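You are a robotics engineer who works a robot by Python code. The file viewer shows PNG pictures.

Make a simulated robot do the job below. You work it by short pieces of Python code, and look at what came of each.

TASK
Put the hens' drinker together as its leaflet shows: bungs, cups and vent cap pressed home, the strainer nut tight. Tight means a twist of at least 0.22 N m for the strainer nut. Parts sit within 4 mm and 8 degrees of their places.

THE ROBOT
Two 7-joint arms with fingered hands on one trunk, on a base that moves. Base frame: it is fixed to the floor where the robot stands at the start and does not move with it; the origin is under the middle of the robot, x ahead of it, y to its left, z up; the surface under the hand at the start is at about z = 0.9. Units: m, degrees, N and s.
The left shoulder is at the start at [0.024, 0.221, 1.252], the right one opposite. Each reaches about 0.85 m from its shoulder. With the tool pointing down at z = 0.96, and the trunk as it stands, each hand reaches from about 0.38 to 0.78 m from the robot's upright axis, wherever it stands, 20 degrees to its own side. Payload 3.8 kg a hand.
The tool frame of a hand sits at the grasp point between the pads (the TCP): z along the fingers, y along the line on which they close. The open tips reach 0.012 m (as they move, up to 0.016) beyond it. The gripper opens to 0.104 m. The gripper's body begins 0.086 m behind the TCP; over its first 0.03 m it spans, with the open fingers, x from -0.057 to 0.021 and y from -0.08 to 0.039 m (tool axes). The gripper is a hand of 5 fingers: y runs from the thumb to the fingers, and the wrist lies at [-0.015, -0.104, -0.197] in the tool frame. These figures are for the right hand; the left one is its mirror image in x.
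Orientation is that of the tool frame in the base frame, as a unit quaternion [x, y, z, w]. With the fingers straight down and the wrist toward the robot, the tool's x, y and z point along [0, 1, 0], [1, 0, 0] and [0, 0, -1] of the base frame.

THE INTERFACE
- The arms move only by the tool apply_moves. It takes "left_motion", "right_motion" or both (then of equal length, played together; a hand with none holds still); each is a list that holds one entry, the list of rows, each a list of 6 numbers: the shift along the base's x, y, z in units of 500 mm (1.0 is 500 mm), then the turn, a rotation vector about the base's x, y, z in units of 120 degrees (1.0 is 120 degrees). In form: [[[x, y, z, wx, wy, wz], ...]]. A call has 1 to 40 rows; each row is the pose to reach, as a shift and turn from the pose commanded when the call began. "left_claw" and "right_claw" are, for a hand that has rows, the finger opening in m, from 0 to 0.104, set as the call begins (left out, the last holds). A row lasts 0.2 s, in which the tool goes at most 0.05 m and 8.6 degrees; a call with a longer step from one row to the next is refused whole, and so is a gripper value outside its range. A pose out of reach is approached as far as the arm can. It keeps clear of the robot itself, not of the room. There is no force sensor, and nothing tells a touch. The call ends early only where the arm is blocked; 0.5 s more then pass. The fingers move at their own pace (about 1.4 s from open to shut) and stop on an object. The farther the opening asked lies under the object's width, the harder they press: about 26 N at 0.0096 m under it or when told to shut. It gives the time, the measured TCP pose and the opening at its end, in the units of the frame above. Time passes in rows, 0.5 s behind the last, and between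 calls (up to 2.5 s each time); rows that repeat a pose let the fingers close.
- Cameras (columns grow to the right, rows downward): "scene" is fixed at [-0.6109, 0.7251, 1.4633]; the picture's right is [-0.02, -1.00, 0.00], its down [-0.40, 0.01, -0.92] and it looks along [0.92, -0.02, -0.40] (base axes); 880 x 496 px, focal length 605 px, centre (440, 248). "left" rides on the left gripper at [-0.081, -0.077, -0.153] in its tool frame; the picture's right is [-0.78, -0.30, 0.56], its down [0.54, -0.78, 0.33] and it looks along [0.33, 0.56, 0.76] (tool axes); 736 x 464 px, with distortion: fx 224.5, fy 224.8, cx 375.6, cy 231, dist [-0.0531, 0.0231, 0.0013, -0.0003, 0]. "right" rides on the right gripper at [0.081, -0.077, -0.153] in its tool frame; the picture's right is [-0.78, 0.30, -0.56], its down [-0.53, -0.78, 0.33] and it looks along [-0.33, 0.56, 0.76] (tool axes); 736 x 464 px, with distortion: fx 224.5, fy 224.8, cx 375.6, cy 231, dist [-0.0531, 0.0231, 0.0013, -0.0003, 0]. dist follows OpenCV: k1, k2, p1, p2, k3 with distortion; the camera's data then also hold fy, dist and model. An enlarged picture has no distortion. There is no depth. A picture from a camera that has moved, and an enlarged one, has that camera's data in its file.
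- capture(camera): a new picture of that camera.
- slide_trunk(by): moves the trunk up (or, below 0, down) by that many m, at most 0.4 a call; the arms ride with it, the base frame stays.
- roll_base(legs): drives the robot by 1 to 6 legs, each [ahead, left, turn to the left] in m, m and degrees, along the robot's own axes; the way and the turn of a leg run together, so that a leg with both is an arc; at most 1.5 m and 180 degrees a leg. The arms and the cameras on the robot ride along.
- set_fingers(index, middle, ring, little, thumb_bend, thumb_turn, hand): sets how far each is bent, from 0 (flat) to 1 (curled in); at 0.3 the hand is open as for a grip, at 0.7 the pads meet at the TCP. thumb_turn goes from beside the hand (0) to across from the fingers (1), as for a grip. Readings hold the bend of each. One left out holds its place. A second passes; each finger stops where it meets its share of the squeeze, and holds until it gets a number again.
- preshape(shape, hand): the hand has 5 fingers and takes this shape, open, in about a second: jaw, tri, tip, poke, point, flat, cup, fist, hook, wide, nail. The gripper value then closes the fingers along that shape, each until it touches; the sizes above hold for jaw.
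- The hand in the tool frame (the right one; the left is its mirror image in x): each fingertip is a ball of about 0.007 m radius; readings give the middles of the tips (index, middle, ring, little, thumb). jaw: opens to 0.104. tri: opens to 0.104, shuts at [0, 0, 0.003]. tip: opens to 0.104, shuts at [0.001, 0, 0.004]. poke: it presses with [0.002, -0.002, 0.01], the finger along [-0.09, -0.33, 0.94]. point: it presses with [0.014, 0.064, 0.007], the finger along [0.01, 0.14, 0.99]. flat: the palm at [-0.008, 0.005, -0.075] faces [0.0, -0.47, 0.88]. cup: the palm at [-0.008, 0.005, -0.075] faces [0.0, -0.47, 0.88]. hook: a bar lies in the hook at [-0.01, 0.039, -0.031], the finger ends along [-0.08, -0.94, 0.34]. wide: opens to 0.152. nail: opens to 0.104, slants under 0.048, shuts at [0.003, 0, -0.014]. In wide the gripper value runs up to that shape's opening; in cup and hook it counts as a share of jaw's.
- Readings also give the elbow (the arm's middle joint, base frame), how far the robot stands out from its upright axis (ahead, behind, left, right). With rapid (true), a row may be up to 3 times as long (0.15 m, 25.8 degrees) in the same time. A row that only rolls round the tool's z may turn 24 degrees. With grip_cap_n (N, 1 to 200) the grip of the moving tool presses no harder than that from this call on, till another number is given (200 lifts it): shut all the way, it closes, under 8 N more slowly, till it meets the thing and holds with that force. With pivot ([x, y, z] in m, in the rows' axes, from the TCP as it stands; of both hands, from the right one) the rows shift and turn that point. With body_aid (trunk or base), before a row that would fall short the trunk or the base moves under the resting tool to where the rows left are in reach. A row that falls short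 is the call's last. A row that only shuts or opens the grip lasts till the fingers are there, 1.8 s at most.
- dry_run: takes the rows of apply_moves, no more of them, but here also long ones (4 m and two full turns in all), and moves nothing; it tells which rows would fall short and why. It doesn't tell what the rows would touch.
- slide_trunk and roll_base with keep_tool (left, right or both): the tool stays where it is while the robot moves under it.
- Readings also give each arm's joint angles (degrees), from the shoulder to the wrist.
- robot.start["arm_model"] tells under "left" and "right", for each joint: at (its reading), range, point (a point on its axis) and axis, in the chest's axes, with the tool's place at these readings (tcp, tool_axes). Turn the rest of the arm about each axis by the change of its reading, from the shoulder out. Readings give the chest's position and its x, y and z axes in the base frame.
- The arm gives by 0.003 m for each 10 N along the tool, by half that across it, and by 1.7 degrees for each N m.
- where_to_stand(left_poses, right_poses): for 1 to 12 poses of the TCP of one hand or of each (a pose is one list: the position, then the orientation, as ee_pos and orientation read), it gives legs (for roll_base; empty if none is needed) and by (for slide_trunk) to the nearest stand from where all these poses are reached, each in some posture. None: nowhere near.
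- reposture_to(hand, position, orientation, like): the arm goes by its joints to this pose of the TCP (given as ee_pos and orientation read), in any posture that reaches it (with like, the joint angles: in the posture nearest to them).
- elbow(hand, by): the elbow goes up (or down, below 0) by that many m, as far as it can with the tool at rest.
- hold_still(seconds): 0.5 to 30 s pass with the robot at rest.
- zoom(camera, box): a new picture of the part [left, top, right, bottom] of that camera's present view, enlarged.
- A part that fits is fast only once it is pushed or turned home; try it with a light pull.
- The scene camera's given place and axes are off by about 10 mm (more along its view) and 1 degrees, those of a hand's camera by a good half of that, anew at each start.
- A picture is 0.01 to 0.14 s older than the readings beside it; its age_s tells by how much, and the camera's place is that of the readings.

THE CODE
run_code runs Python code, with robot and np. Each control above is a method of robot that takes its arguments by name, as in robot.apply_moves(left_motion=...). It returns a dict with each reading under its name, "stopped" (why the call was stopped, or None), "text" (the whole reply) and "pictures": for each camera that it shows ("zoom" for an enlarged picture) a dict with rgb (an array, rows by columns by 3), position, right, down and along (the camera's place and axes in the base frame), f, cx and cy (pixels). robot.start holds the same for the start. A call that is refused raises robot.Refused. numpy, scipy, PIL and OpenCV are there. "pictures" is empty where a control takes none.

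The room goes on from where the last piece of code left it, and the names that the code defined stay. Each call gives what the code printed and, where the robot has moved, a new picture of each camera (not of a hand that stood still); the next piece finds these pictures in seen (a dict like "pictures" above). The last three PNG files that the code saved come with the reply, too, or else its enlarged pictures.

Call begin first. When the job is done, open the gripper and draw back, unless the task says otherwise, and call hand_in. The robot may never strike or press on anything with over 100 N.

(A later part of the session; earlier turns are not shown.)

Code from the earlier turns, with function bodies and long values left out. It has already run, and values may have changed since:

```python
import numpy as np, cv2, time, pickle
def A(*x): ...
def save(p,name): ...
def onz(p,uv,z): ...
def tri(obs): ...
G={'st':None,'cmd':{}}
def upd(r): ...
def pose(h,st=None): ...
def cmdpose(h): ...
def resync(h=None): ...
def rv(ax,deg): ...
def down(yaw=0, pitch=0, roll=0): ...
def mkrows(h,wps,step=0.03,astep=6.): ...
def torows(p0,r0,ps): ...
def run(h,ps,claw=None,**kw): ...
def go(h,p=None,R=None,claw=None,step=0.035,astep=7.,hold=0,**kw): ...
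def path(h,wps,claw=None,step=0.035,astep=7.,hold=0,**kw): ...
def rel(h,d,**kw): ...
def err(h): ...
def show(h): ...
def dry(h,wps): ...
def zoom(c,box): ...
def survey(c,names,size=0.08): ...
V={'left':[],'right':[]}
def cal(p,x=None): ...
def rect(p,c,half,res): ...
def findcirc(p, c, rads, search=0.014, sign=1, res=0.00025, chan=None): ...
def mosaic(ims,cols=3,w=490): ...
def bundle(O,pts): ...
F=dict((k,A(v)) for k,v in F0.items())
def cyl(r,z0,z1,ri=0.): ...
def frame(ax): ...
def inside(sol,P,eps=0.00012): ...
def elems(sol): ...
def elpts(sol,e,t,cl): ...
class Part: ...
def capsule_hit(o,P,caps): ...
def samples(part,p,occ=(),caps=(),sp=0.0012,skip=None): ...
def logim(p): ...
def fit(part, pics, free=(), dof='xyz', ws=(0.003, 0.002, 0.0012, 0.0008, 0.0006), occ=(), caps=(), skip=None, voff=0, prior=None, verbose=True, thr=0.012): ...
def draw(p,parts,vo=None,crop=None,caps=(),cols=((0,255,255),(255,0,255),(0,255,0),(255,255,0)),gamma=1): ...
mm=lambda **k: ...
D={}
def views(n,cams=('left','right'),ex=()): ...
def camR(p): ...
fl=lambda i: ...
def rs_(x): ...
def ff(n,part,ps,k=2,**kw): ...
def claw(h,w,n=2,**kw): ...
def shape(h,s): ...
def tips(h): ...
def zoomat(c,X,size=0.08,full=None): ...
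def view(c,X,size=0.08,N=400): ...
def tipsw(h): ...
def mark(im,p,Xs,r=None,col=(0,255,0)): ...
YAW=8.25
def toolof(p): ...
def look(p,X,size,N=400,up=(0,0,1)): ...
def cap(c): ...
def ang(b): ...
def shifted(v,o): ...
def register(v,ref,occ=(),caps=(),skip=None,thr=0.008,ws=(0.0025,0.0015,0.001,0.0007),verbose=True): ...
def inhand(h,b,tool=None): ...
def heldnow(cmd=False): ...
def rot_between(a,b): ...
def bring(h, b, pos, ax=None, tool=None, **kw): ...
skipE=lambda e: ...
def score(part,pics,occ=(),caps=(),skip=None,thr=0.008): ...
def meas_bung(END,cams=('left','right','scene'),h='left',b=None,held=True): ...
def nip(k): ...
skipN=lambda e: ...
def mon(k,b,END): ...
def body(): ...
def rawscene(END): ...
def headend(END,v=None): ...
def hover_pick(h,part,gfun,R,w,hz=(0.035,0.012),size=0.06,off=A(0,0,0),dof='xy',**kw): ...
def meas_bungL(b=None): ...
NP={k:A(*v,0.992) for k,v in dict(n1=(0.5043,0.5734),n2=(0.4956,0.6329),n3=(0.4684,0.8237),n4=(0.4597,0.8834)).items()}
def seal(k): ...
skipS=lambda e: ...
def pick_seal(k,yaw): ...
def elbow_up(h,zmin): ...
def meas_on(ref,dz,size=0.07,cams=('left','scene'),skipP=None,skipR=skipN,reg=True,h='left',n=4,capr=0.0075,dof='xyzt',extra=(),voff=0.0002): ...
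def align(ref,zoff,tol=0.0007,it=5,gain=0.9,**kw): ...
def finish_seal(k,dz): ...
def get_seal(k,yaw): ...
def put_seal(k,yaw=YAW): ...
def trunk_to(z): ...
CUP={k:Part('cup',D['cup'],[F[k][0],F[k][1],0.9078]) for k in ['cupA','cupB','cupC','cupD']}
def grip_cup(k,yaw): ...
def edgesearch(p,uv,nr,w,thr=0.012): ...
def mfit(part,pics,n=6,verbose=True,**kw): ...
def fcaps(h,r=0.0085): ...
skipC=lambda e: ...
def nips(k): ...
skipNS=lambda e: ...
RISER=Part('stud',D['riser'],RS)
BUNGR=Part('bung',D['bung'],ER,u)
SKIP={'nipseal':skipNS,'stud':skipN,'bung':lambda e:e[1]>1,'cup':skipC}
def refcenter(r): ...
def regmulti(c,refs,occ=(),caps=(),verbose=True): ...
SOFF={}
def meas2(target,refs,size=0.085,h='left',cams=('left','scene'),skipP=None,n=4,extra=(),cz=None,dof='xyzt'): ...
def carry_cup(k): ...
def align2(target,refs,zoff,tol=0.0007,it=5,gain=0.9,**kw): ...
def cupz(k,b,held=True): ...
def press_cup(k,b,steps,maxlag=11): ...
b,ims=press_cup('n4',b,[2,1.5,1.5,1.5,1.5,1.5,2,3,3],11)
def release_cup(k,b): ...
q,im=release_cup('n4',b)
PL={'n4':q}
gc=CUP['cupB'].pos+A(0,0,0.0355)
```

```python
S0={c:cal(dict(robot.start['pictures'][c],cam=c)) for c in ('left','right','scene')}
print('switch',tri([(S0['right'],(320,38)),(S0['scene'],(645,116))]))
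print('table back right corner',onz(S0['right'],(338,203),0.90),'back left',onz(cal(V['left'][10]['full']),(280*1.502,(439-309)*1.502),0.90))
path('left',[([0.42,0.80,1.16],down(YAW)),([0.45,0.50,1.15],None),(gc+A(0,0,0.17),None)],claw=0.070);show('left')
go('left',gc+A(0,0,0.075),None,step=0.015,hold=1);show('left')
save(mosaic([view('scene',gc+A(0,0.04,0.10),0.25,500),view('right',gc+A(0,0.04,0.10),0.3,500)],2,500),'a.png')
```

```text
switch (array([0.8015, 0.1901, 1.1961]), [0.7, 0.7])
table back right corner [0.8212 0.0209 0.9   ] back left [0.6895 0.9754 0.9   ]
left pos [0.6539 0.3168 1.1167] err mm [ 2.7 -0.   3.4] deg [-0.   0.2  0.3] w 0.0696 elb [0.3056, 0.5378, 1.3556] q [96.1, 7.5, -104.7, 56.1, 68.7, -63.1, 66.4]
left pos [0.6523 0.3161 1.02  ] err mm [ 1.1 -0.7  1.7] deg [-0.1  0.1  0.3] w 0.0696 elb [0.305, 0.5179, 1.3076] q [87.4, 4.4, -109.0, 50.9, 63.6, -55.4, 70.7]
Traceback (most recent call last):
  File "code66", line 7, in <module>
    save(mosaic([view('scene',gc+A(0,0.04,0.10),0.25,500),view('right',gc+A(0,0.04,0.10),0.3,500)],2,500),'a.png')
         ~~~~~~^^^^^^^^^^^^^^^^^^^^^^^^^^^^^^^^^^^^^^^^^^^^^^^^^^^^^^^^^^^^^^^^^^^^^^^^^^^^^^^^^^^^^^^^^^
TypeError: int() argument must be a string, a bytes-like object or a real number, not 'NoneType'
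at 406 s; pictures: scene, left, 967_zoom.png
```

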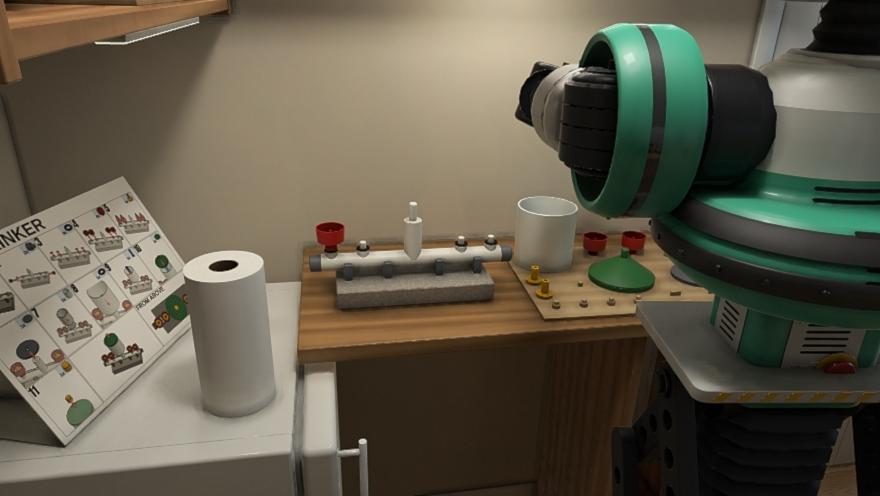

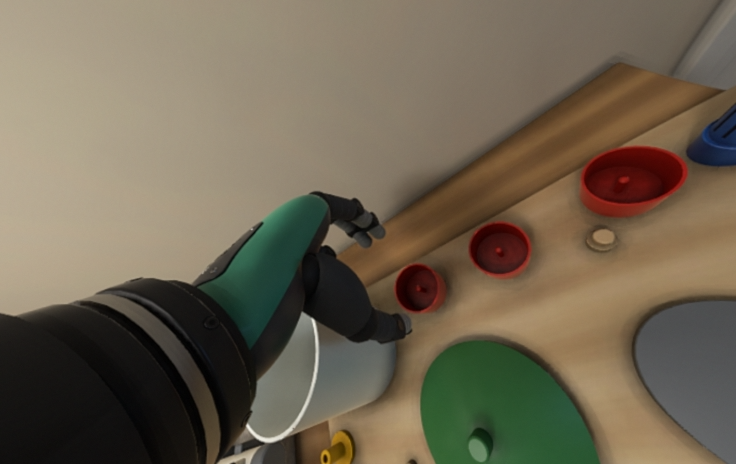

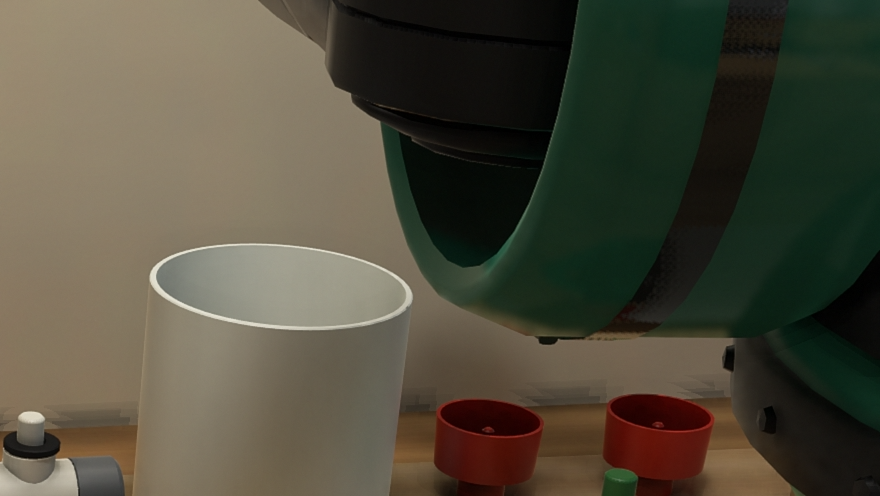

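```python
ims=grip_cup('cupB',YAW)
rel('left',[0,0,0.10],step=0.02)
def place_cup(k,refs,extra=()):
    carry_cup(k);T=NP[k]
    b=meas2(nips(k),[nips(k)]+refs,extra=extra)
    bring('left',b,T+A(0,0,0.0205),[0,0,1],step=0.005)
    b,ok=align2(nips(k),refs,0.020,extra=extra);print(ok)
    return b,ok,list(G['ims'])
def carry_cup(k):
    T=NP[k];p=cmdpose('left')[0]
    path('left',[([p[0],p[1],1.13],None),([0.44,min(0.55,T[1]),1.15],down(YAW)),([0.40,T[1],1.15],None),(T+A(0,0,0.15),down(YAW))]);elbow_up('left',1.29)
    bring('left',heldnow(),T+A(0,0,0.016+0.024),step=0.02);show('left');SOFF['cur']=SOFF[k]
b,ok,im2=place_cup('n3',[RISER]);save(mosaic(ims+im2,4,380),'a.png')
```

```text
cup pos [0.6515 0.3167 0.9078] ax [0. 0. 1.] tilt 0.0 score 0.66
cup pos [0.6511 0.3174 0.9078] ax [0. 0. 1.] tilt 0.0 score 0.56
cup pos [0.6514 0.3175 0.9078] ax [0. 0. 1.] tilt 0.0 score 0.47
left over [ 0.4  1.5 -1.8] err [ 2.6 -1.7  1.4]
[ -8.5  29.4   4.3   9.   27.5   3.8  -0.2 -32.2   3.6] [ 1.407  -1.93    0.7463]
left pos [0.651  0.3172 0.9418] err mm [ 1.4 -1.9  0.7] deg [-0.1 -0.1  0.3] w 0.0418 elb [0.2969, 0.4977, 1.2608] q [78.0, -0.2, -109.7, 40.0, 59.2, -48.6, 70.5]
cup pos [0.6499 0.3174 0.9378] ax [-0.    -0.023  1.   ] tilt 1.3 score 0.69
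left pos [0.4692 0.8241 1.0627] err mm [ 1.3 -1.8  0. ] deg [ 0.3 -0.1  0.3] w 0.0407 elb [0.0404, 0.8205, 1.3145] q [102.6, 91.0, -112.0, 95.2, 77.3, -44.2, 18.7]
  reg left [-0.44  0.21 -0.2 ] ['stud [-0.3  0.2 -0.5] n289 0.79']
cup pos [0.4682 0.8238 1.0289] ax [-0.005 -0.02   1.   ] tilt 1.2 score 0.82
  offset mm [-0.19  0.11 36.92] tilt [-0.3 -1.2] lag [ 1.3 -1.8  0. ]
  reg left [-0.5  -0.   -0.24] ['stud [-0.6  0.   0. ] n281 0.77']
cup pos [0.4684 0.8243 1.0135] ax [-0.001  0.001  1.   ] tilt 0.1 score 0.85
  offset mm [-0.04  0.6  21.45] tilt [-0.1  0.1] lag [ 1.4 -0.5  1.4]
True
at 425 s; pictures: scene, left, a.png
```

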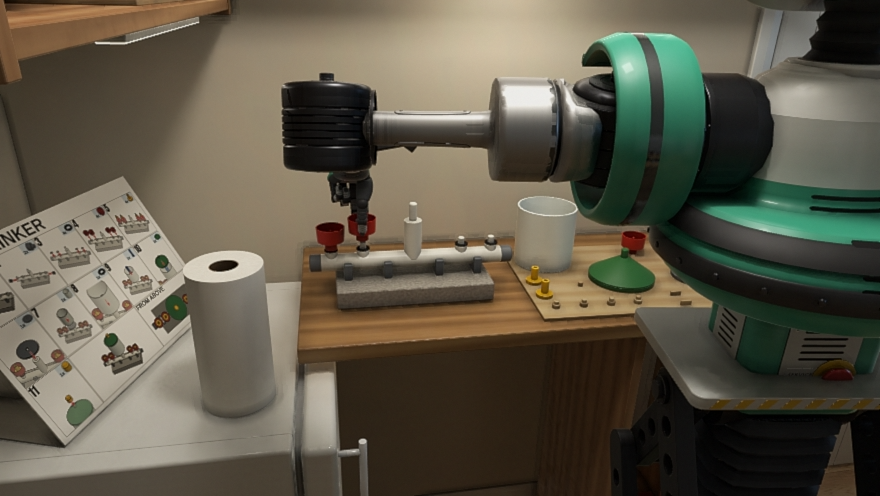

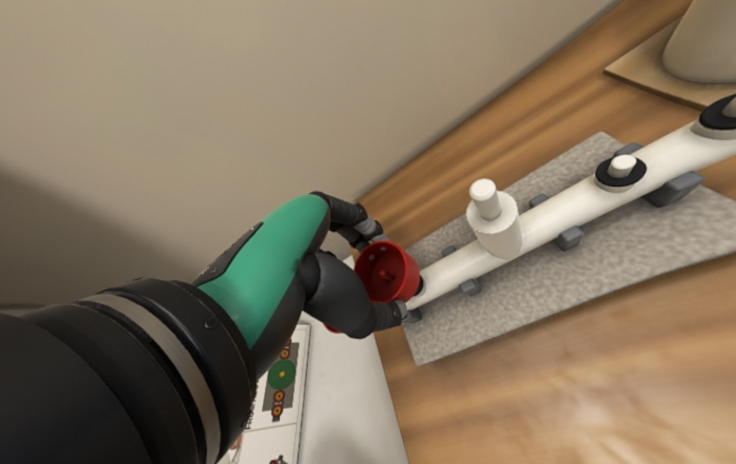

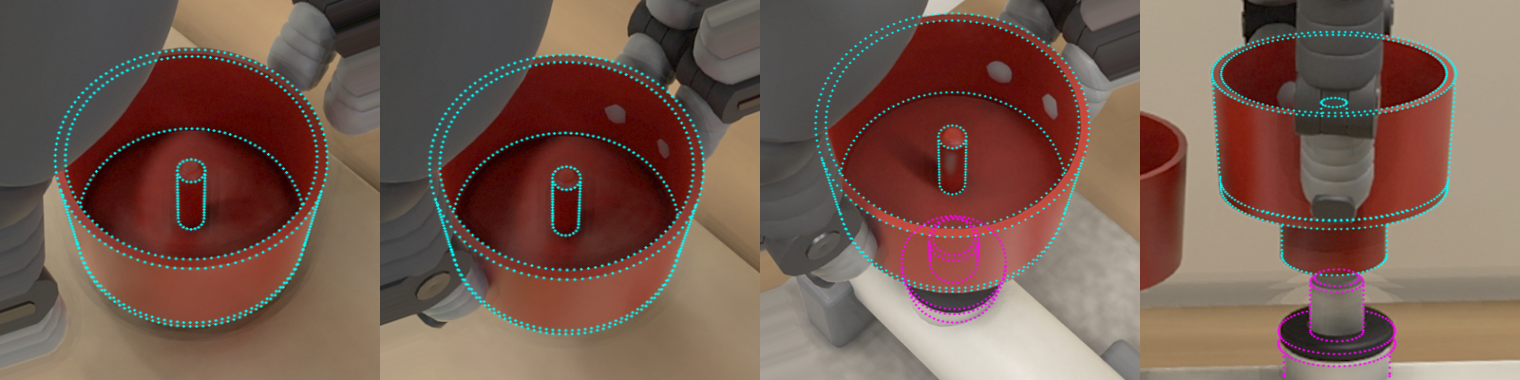

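```python
def home_cup(k,b):
    o=b.pos-NP[k];rel('left',[-o[0]*0.5,-o[1]*0.5,-(o[2]-0.017)],step=0.002);b=b.copy();b.pos[2]=NP[k][2]+0.017
    b,ims=press_cup(k,b,[4,4,3,3,3,3,2],7)
    if (b.pos-NP[k])[2]<0.0062:
        q,im=release_cup(k,b);PL[k]=q;ims.append(im)
    return b,ims
b,ims=home_cup('n3',b);save(mosaic(ims,len(ims),190),'a.png')
```

```text
down 4.0: height 12.40 y 0.10 tilt [0. 1.] score 0.90 lag -1.7 [-0.1 -0.3  0. ]
  down 4.0: height 7.62 y -0.01 tilt [-0.  1.] score 0.90 lag -0.7 [ 2.3 -0.4  1. ]
  down 3.0: height 4.98 y 0.06 tilt [-0.1  0.7] score 0.88 lag -0.4 [-0.1  0.3  1.3]
  down 3.0: height 5.14 y 0.07 tilt [0.1 0.1] score 0.90 lag 2.5 [0.1 0.1 4.2]
  down 3.0: height 5.38 y 0.02 tilt [0.1 0.1] score 0.92 lag 5.1 [0.3 0.1 6.8]
  down 3.0: height 5.37 y 0.02 tilt [0.1 0.1] score 0.91 lag 7.9 [ 0.8 -0.4  9.6]
  final height 5.44 y 0.03 tilt [0.  0.1]
at 436 s; pictures: scene, left, a.png
```

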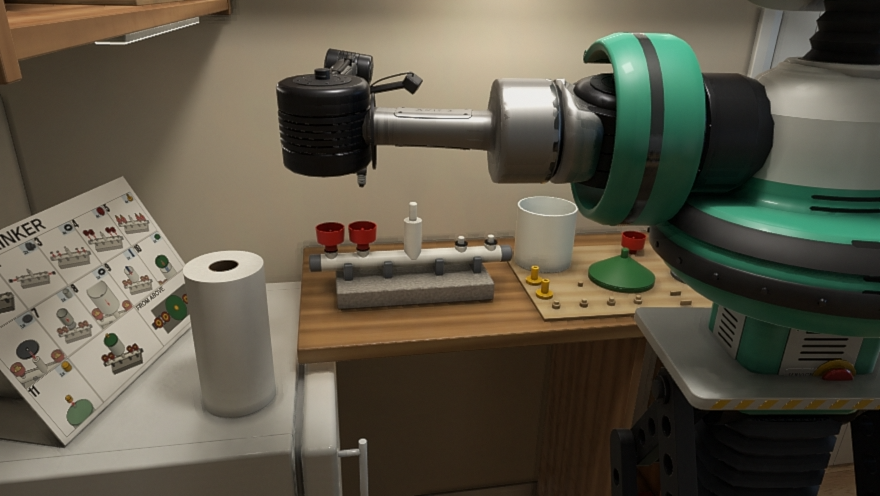

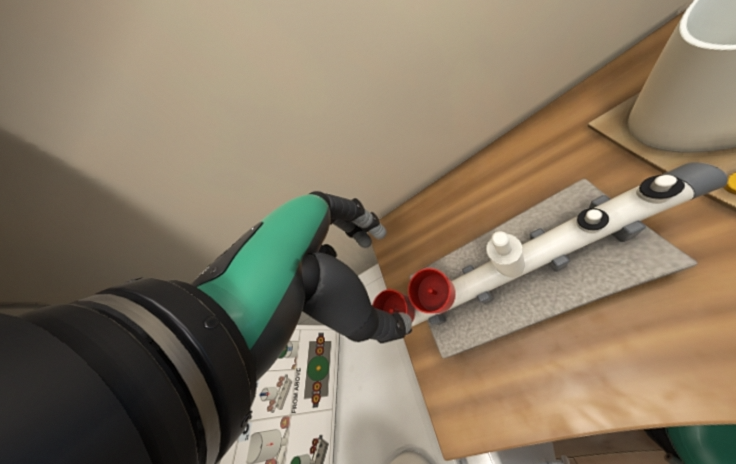

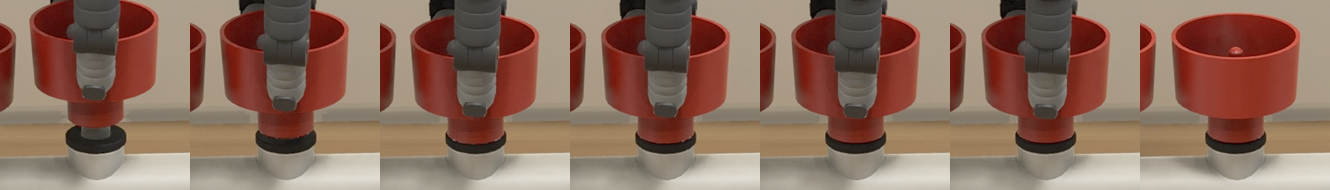

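```python
def base_to(x,y,hd=0):
    bx,by,bh=G['st']['robot x, y, heading'];d=rv([0,0,1],-bh).apply([x-bx,y-by,0])
    r=upd(robot.roll_base(legs=[[float(d[0]),float(d[1]),float(hd-bh)]]));resync();print('base',r['robot x, y, heading'])
STR=(0.008,0.03);STL=(0.0,0.305)
path('left',[([0.42,0.80,1.16],down(YAW)),([0.47,0.55,1.15],None)])
base_to(*STR)
gc=CUP['cupC'].pos+A(0,0,0.0355)
path('left',[(gc+A(0,0,0.15),down(YAW)),(gc+A(0,0,0.07),None)],claw=0.070);show('left')
ims=grip_cup('cupC',YAW)
rel('left',[0,0,0.12],step=0.02);go('left',[0.47,0.28,1.15],None)
base_to(*STL);save(mosaic(ims,2,380),'a.png')
```

```text
base [0.0073, 0.0337, 0.4]
left pos [0.6609 0.2257 1.0126] err mm [ 0.7  0.7 -0.7] deg [ 0.1 -0.1  0.2] w 0.0714 elb [0.2859, 0.3871, 1.306] q [89.0, 31.7, -107.4, 68.8, 61.5, -49.6, 61.7]
cup pos [0.6604 0.2259 0.9078] ax [0. 0. 1.] tilt 0.0 score 0.66
cup pos [0.6608 0.2255 0.9078] ax [0. 0. 1.] tilt 0.0 score 0.59
cup pos [0.6607 0.2254 0.9078] ax [0. 0. 1.] tilt 0.0 score 0.65
left over [-0.  -0.2  0. ] err [ 0.   1.1 -0.3]
[ -9.8  27.3   4.1   8.8  28.    4.6  -0.1 -33.1   3.6] [-0.0586  0.968  -0.315 ]
left pos [0.6594 0.2246 0.9442] err mm [-0.1  1.  -0.3] deg [ 0.1 -0.1  0.2] w 0.0416 elb [0.2896, 0.3674, 1.2665] q [81.3, 28.1, -107.6, 61.9, 56.6, -43.8, 64.3]
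cup pos [0.6575 0.2229 0.9378] ax [-0.006  0.019  1.   ] tilt 1.2 score 0.70
base [0.0021, 0.3038, -0.2]
at 458 s; pictures: scene, right, left, a.png
```

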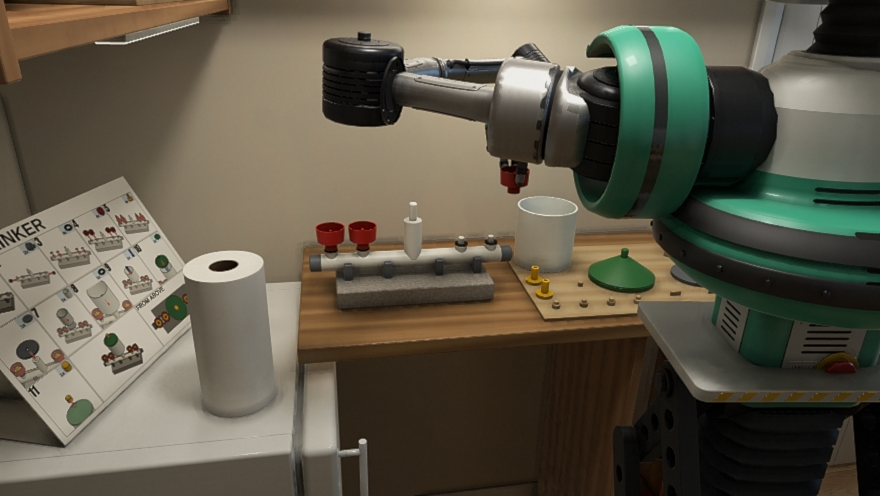

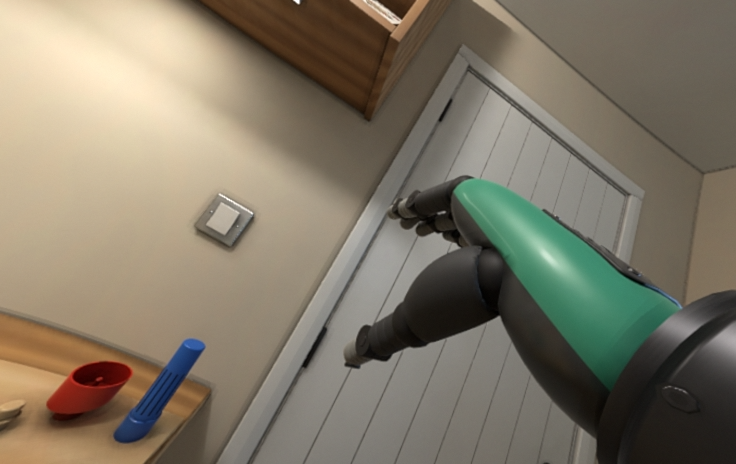

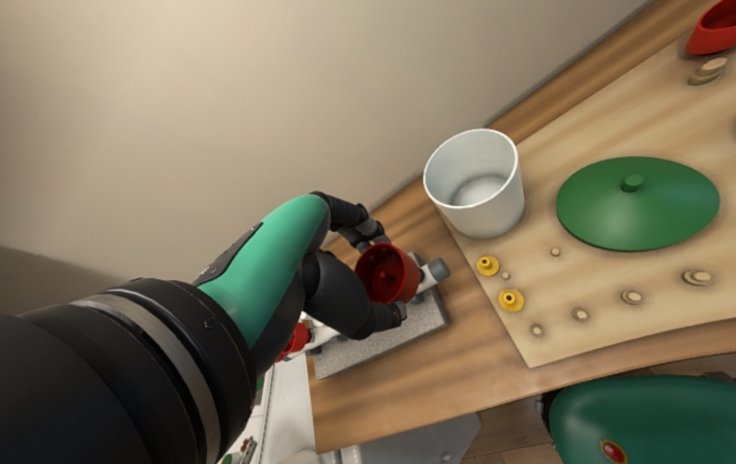

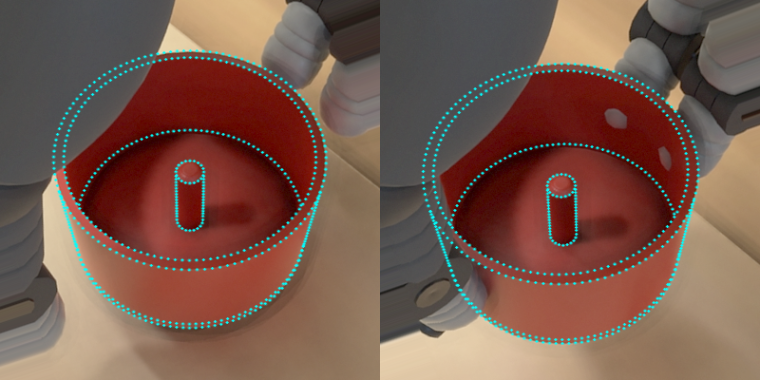

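```python
b,ok,im2=place_cup('n2',[nips('n1'),BUNGR])
ims=[]
if ok and b.score>0.7: b,ims=home_cup('n2',b)
save(mosaic(im2+ims[-2:],4,380),'a.png')
```

```text
left pos [0.498  0.6346 1.0658] err mm [ 1.4  0.8 -0.6] deg [-0.1 -0.1 -0.2] w 0.0401 elb [0.1156, 0.7979, 1.3281] q [90.0, 76.5, -101.5, 111.8, 54.4, -54.7, 56.7]
  reg left [ 0.79 -0.44 -0.51] ['nipseal [ 0.9 -0.8 -0.8] n76 0.91', 'bung [ 0.9 -0.2 -0.8] n160 0.89']
cup pos [0.4952 0.6317 1.0303] ax [-0.005  0.017  1.   ] tilt 1.0 score 0.82
  offset mm [-0.36 -1.16 38.31] tilt [-0.3  0.9] lag [ 1.4  0.8 -0.6]
  reg left [-0.28 -0.02  0.02] ['nipseal [-0.   0.2 -0.9] n75 0.92', 'bung [ 0.1  0.  -1.1] n137 0.77']
cup pos [0.4944 0.6329 1.0128] ax [ 0.001 -0.001  1.   ] tilt 0.1 score 0.81
  offset mm [-1.17 -0.02 20.82] tilt [ 0.  -0.1] lag [-0.3 -0.1 -0.5]
  reg left [-0.52 -0.21 -0.13] ['nipseal [-0.3 -0.  -1.1] n74 0.97', 'bung [-0.1 -0.2 -1.5] n134 0.78']
cup pos [0.496  0.6328 1.0117] ax [-0.001 -0.     1.   ] tilt 0.1 score 0.79
  offset mm [ 0.38 -0.1  19.72] tilt [-0.1 -0. ] lag [ 0.9 -0.6 -0.3]
True
  down 4.0: height 14.31 y -0.20 tilt [ 0.1 -0. ] score 0.90 lag -1.1 [ 0.4  0.1 -0.6]
  down 4.0: height 9.86 y 0.05 tilt [-0.1  0. ] score 0.87 lag 0.3 [-0.1  0.2  0.8]
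  down 3.0: height 6.54 y 0.29 tilt [-0.   0.4] score 0.88 lag -0.0 [ 0.5 -0.1  0.5]
  down 3.0: height 5.30 y 0.45 tilt [0.1 0.1] score 0.86 lag 1.5 [-0.1  0.4  2. ]
  down 3.0: height 5.36 y 0.03 tilt [0.1 0. ] score 0.86 lag 4.4 [ 0.1 -0.1  4.9]
  down 3.0: height 5.37 y 0.03 tilt [ 0. -0.] score 0.86 lag 6.7 [ 0.8 -0.   7.2]
  down 2.0: height 5.38 y 0.03 tilt [ 0. -0.] score 0.87 lag 8.2 [ 0.7 -0.2  8.7]
  final height 5.37 y 0.02 tilt [0. 0.]
at 476 s; pictures: scene, left, a.png
```

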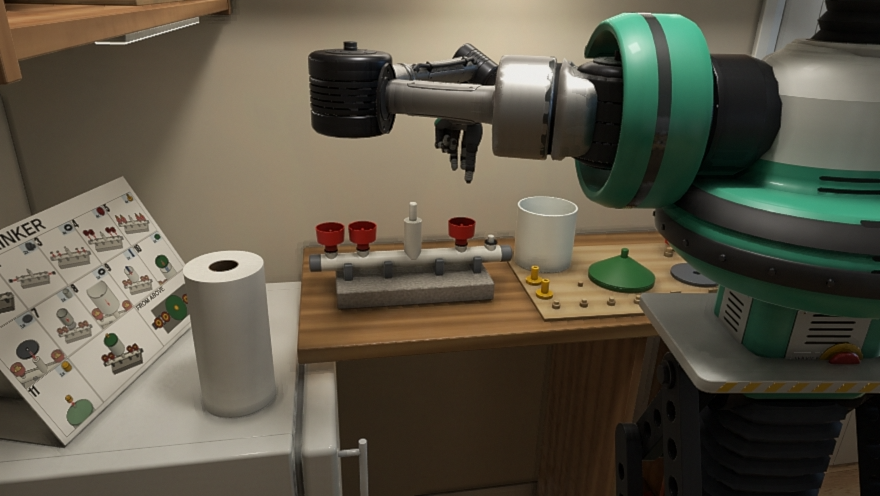

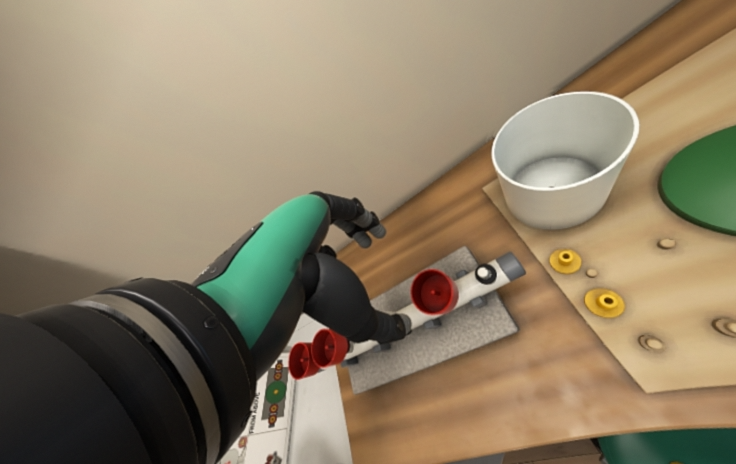

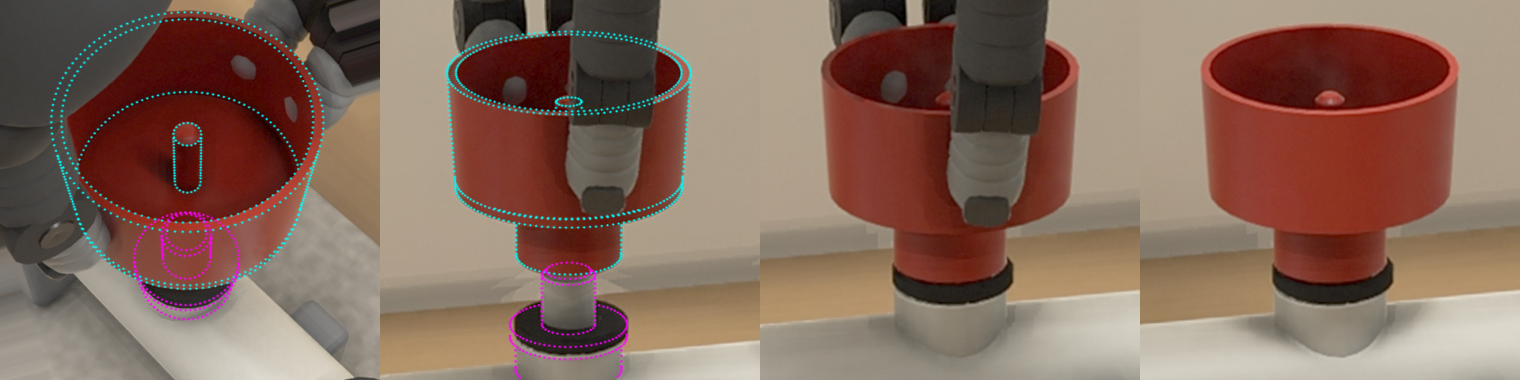

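```python
go('left',[0.47,0.52,1.15],None)
trunk_to(1.31)
base_to(0.01,0.0)
gc=CUP['cupD'].pos+A(0,0,0.0355)
print(dry('left',[(gc+A(0,0,0.15),down(YAW)),(gc,None)]).split('\n')[0])
path('left',[(gc+A(0,0,0.16),down(YAW)),(gc+A(0,0,0.07),None)],claw=0.070);show('left')
ims=grip_cup('cupD',YAW)
rel('left',[0,0,0.13],step=0.02);go('left',[0.47,0.25,1.15],None)
base_to(*STL);save(mosaic(ims,2,380),'a.png')
```

```text
base [0.0127, -0.0005, -0.3]
every row is in reach
left pos [0.6783 0.1121 1.0131] err mm [-0.5 -3.5 -0.2] deg [ 0.2 -0.1 -0.1] w 0.0702 elb [0.2931, 0.2867, 1.2084] q [67.6, 18.5, -65.5, 60.8, 35.1, -67.2, 49.9]
cup pos [0.6794 0.1165 0.9078] ax [0. 0. 1.] tilt 0.0 score 0.72
cup pos [0.6804 0.1158 0.9078] ax [0. 0. 1.] tilt 0.0 score 0.54
cup pos [0.6778 0.116  0.9078] ax [0. 0. 1.] tilt 0.0 score 0.65
left over [-0.9 -0.3  1.2] err [-0.1 -1.4  0.3]
[ -9.4  28.7   4.9   9.3  29.3   3.7  -0.3 -32.    2.7] [-0.6382 -1.0904  0.0122]
left pos [0.6786 0.116  0.9423] err mm [-0.6 -1.1  0. ] deg [ 0.1 -0.1 -0.1] w 0.0422 elb [0.2898, 0.2728, 1.1826] q [62.6, 15.7, -66.5, 53.2, 31.6, -58.6, 50.5]
cup pos [0.6797 0.1158 0.9378] ax [-0.026 -0.027  0.999] tilt 2.1 score 0.46
base [0.0007, 0.2989, 0.0]
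at 500 s; pictures: scene, right, left, a.png
```

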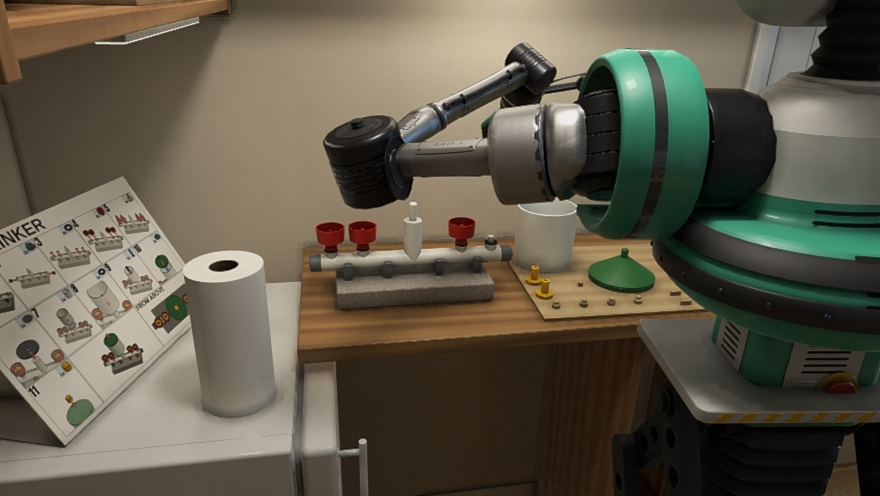

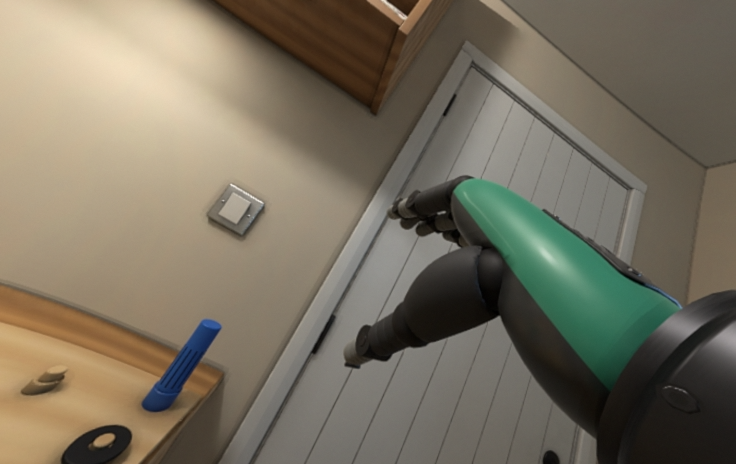

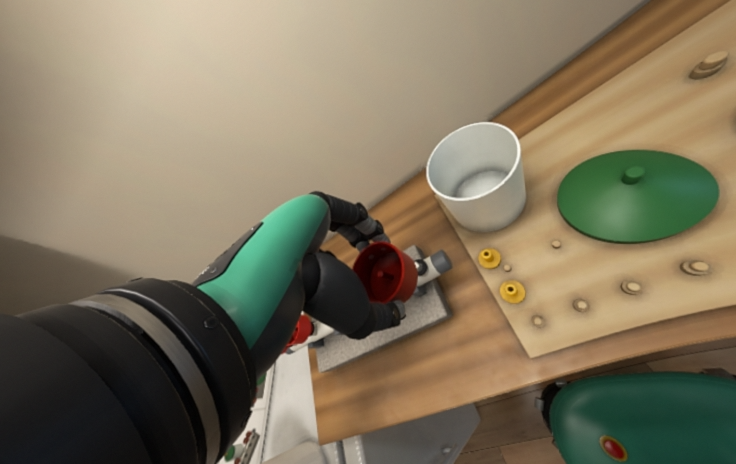

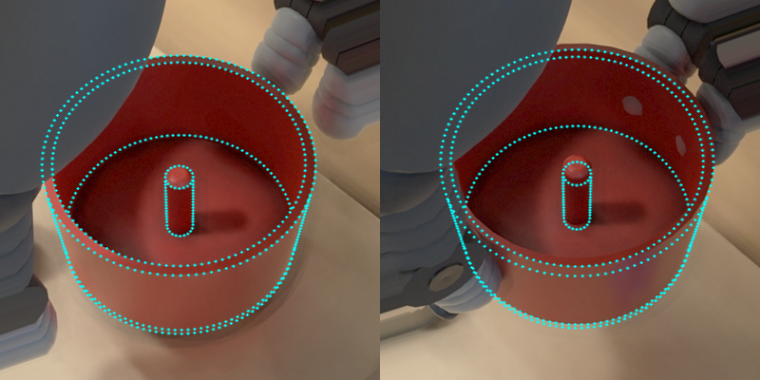

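```python
FL={k:Part('float',D['float'],[F[k][0],F[k][1],0.9078]) for k in ['flA','flB','flC','flD']}
trunk_to(1.33)
b,ok,im2=place_cup('n1',[BUNGR])
ims=[]
if ok and b.score>0.7: b,ims=home_cup('n1',b)
save(mosaic(im2+ims[-2:],4,380),'a.png')
```

```text
left pos [0.5027 0.5744 1.0649] err mm [-1.9  2.1 -3.2] deg [-0.1  0.1 -0. ] w 0.0408 elb [0.1391, 0.7756, 1.2696] q [59.0, 65.9, -65.1, 111.7, 46.6, -68.2, 57.0]
  reg left [-0.38 -0.71 -0.3 ] ['bung [-0.5 -0.8  0.1] n198 0.86']
cup pos [0.5034 0.5726 1.0307] ax [-0.009  0.025  1.   ] tilt 1.5 score 0.76
  offset mm [-0.89 -0.76 38.71] tilt [-0.5  1.5] lag [-1.9  2.1 -3.2]
  reg left [ 0.04 -1.26 -0.38] ['bung [-0.2 -1.6  0.4] n200 0.90']
cup pos [0.503  0.5738 1.0127] ax [ 0.003 -0.018  1.   ] tilt 1.0 score 0.54
  offset mm [-1.28  0.39 20.74] tilt [ 0.1 -1. ] lag [-0.9  0.2 -2.1]
  reg left [ 0.52 -0.06  0.13] ['bung [ 1.   0.5 -1.7] n198 0.78']
cup pos [0.5052 0.5739 1.0125] ax [ 0.001 -0.016  1.   ] tilt 0.9 score 0.72
  offset mm [ 0.93  0.47 20.55] tilt [ 0.  -0.9] lag [-0.4  0.9 -1.7]
  reg left [0.15 0.38 0.16] ['bung [ 0.6  0.9 -1.6] n204 0.78']
cup pos [0.505  0.5744 1.0128] ax [ 0.004 -0.017  1.   ] tilt 1.0 score 0.73
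  offset mm [ 0.66  0.98 20.8 ] tilt [ 0.3 -1. ] lag [ 0.9  2.8 -0.3]
  reg left [ 0.01 -0.2  -0.06] ['bung [ 0.4  0.3 -1.6] n203 0.83']
cup pos [0.5034 0.5742 1.0121] ax [ 0.007 -0.018  1.   ] tilt 1.1 score 0.55
  offset mm [-0.88  0.75 20.06] tilt [ 0.4 -1. ] lag [-1.5  1.3 -2. ]
  reg left [0.93 0.14 0.31] ['bung [ 1.4  0.7 -1.3] n204 0.86']
cup pos [0.5043 0.5722 1.0116] ax [ 0.004 -0.016  1.   ] tilt 1.0 score 0.73
  offset mm [-0.05 -1.18 19.59] tilt [ 0.2 -0.9] lag [-0.4  1.9 -1.6]
False
at 510 s; pictures: scene, right, left, a.png
```

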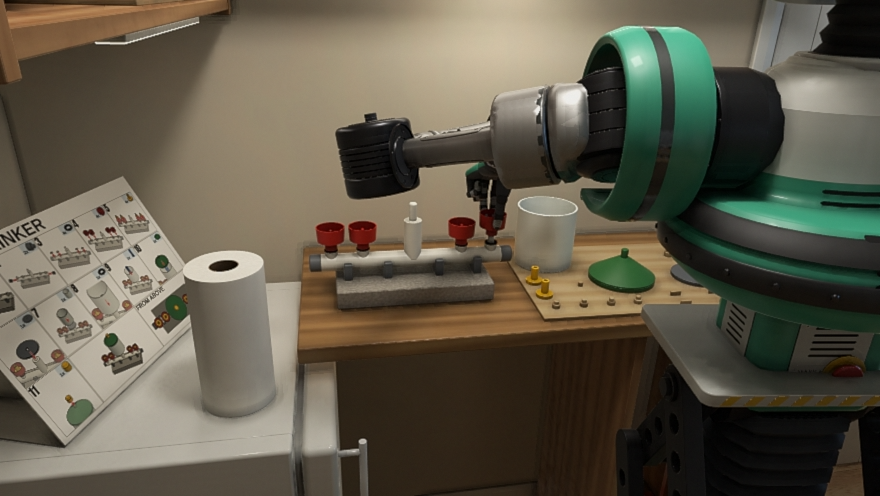

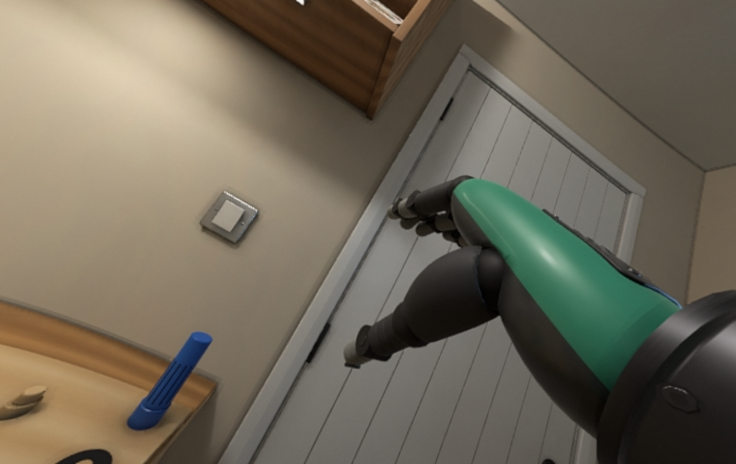

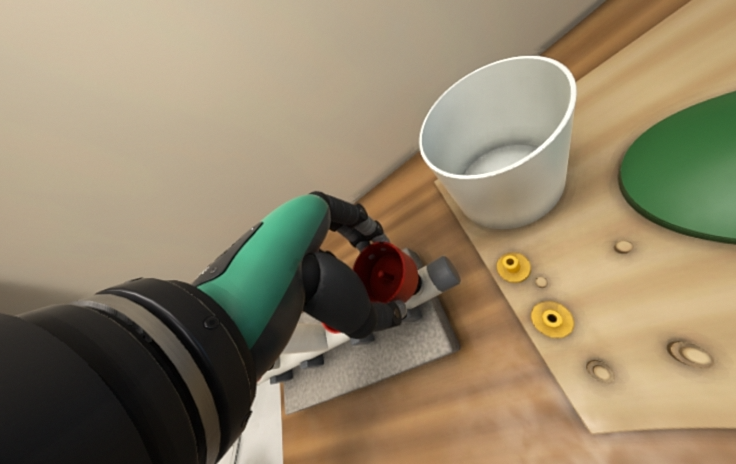

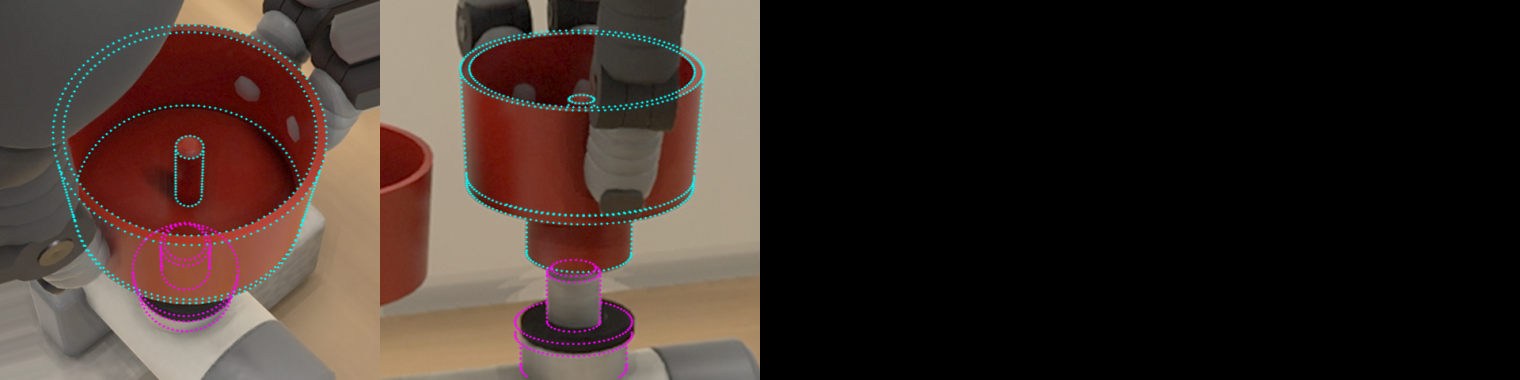

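```python
b,ok=align2(nips('n1'),[BUNGR],0.019,tol=0.001,gain=0.6,it=3);ims=[]
if ok: b,ims=home_cup('n1',b)
save(mosaic(G['ims']+ims[-2:],4,380),'a.png')
```

```text
reg left [-0.2  -0.28 -0.15] ['bung [ 0.3  0.3 -2.1] n204 0.77']
cup pos [0.5037 0.5728 1.0123] ax [ 0.001 -0.024  1.   ] tilt 1.4 score 0.69
  offset mm [-0.61 -0.58 20.32] tilt [ 0.1 -1.4] lag [-1.3  1.2 -0.8]
  down 4.0: height 13.85 y 0.11 tilt [ 0.3 -1.4] score 0.83 lag -1.6 [-1.3  2.9 -2.3]
  down 4.0: height 10.03 y 0.14 tilt [ 0.3 -1.6] score 0.79 lag -0.7 [-0.3  2.  -1.4]
  down 3.0: height 6.47 y -0.04 tilt [ 0.4 -1.4] score 0.78 lag 0.9 [-1.6  1.8  0.2]
  down 3.0: height 4.94 y -0.06 tilt [ 0.4 -1.3] score 0.79 lag 2.2 [-0.   1.9  1.5]
  down 3.0: height 4.93 y -0.02 tilt [0.1 0.1] score 0.77 lag 5.0 [-0.2  2.4  4.3]
  down 3.0: height 4.93 y -0.02 tilt [0.1 0. ] score 0.77 lag 6.1 [0.6 1.5 5.4]
  down 2.0: height 4.91 y -0.01 tilt [0.1 0.1] score 0.76 lag 7.8 [0.8 1.4 7.1]
  final height 4.93 y -0.01 tilt [0. 0.]
at 521 s; pictures: scene, left, a.png
```

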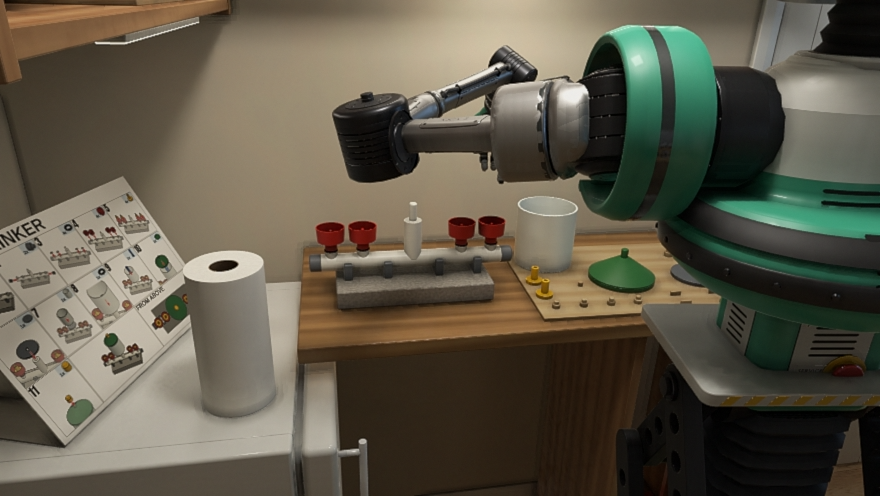

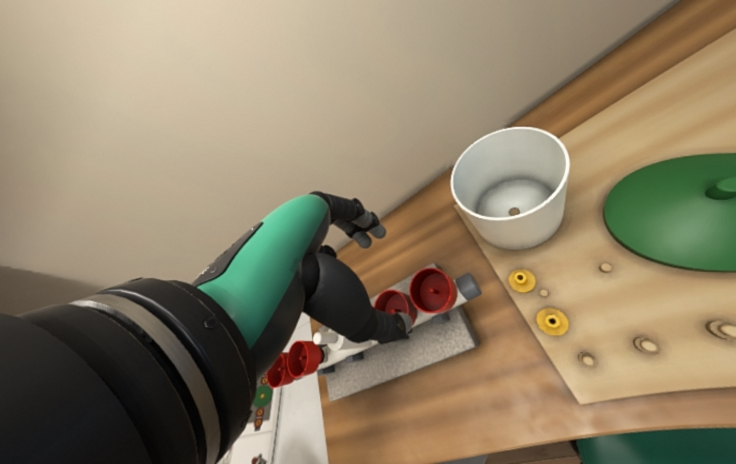

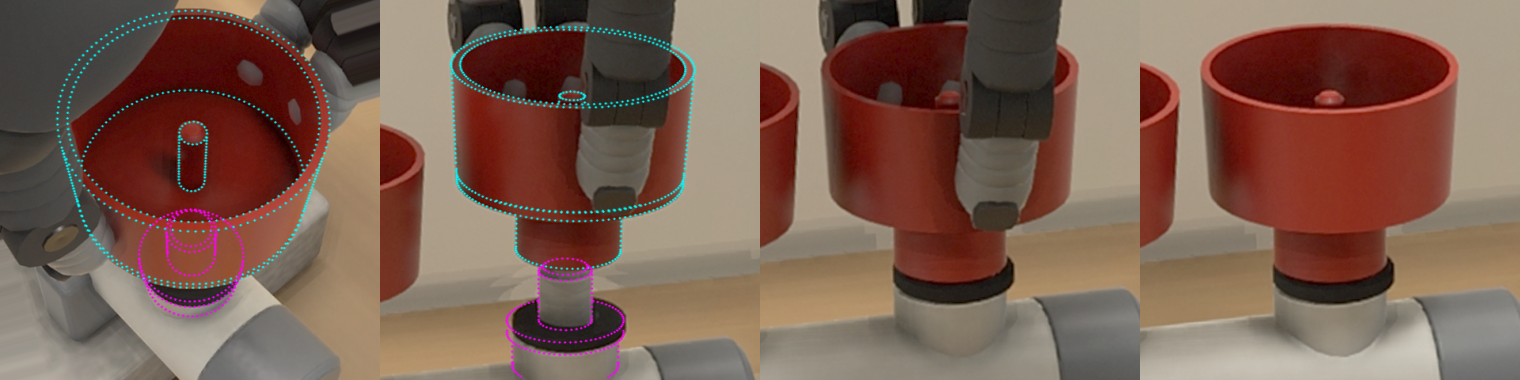

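```python
skipF=lambda e:e in(('c',1,0,'i'),('c',0,1,'o')) and e[1]==1
SKIP['float']=skipF
def grip_float(k,yaw,w=0.026):
    R=down(yaw);C=FL[k]
    gf=lambda c:c.pos+A(0,0,0.0335-0.007+0.0035)-R.apply([0,0.001,0])
    C,d,im=hover_pick('left',C,gf,R,w,hz=(0.045,0.02),size=0.06,off=A(0,0,0.017),skip=skipF)
    if np.linalg.norm(d)>0.0015: rel('left',d,hold=1)
    claw('left',0.0,8,grip_cap_n=8);print(tips('left')[[0,1,4]].ravel()*1000,err('left')[0]);show('left')
    z0=pose('left')[0][2];rel('left',[0,0,0.02],step=0.005,hold=1);cap('left');C.pos[2]+=pose('left')[0][2]-z0
    v=view('left',C.pos+A(0,0,0.017),0.06);C=mfit(C,[v],n=6,sa=4,dof='xyzt',prior=0.001,caps=fcaps('left',0.007),skip=skipF);inhand('left',C,v['tool'])
    return [im[-1],draw(v,C,gamma=0.6)]
g=FL['flA'].pos+A(0,0,0.03)
go('left',g+A(0,0,0.19),down(55),claw=0.026);elbow_up('left',1.33)
go('left',g+A(0,0,0.08),None,step=0.02)
ims=grip_float('flA',55);save(mosaic(ims,2,400),'a.png')
```

```text
float pos [0.5042 0.481  0.9078] ax [0. 0. 1.] tilt 0.0 score 0.76
float pos [0.5043 0.4806 0.9078] ax [0. 0. 1.] tilt 0.0 score 0.77
float pos [0.5052 0.4785 0.9078] ax [0. 0. 1.] tilt 0.0 score 0.77
left over [-0.4  0.1  1.3] err [ 0.4 -0.   2.7]
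[ -9.4   6.8   3.1   8.9   8.4   3.4  -0.3 -13.7   2.5] [0.1214 0.16   2.6145]
left pos [0.5043 0.4789 0.9371] err mm [0.1 0.2 2.6] deg [-0.5 -0.1 -0. ] w 0.0078 elb [0.2546, 0.6529, 1.2547] q [72.9, 33.1, -100.5, 89.5, 41.9, -88.0, 121.8]
float pos [0.5025 0.4798 0.9278] ax [-0.015 -0.095  0.995] tilt 5.5 score 0.48
at 533 s; pictures: scene, left, a.png
```

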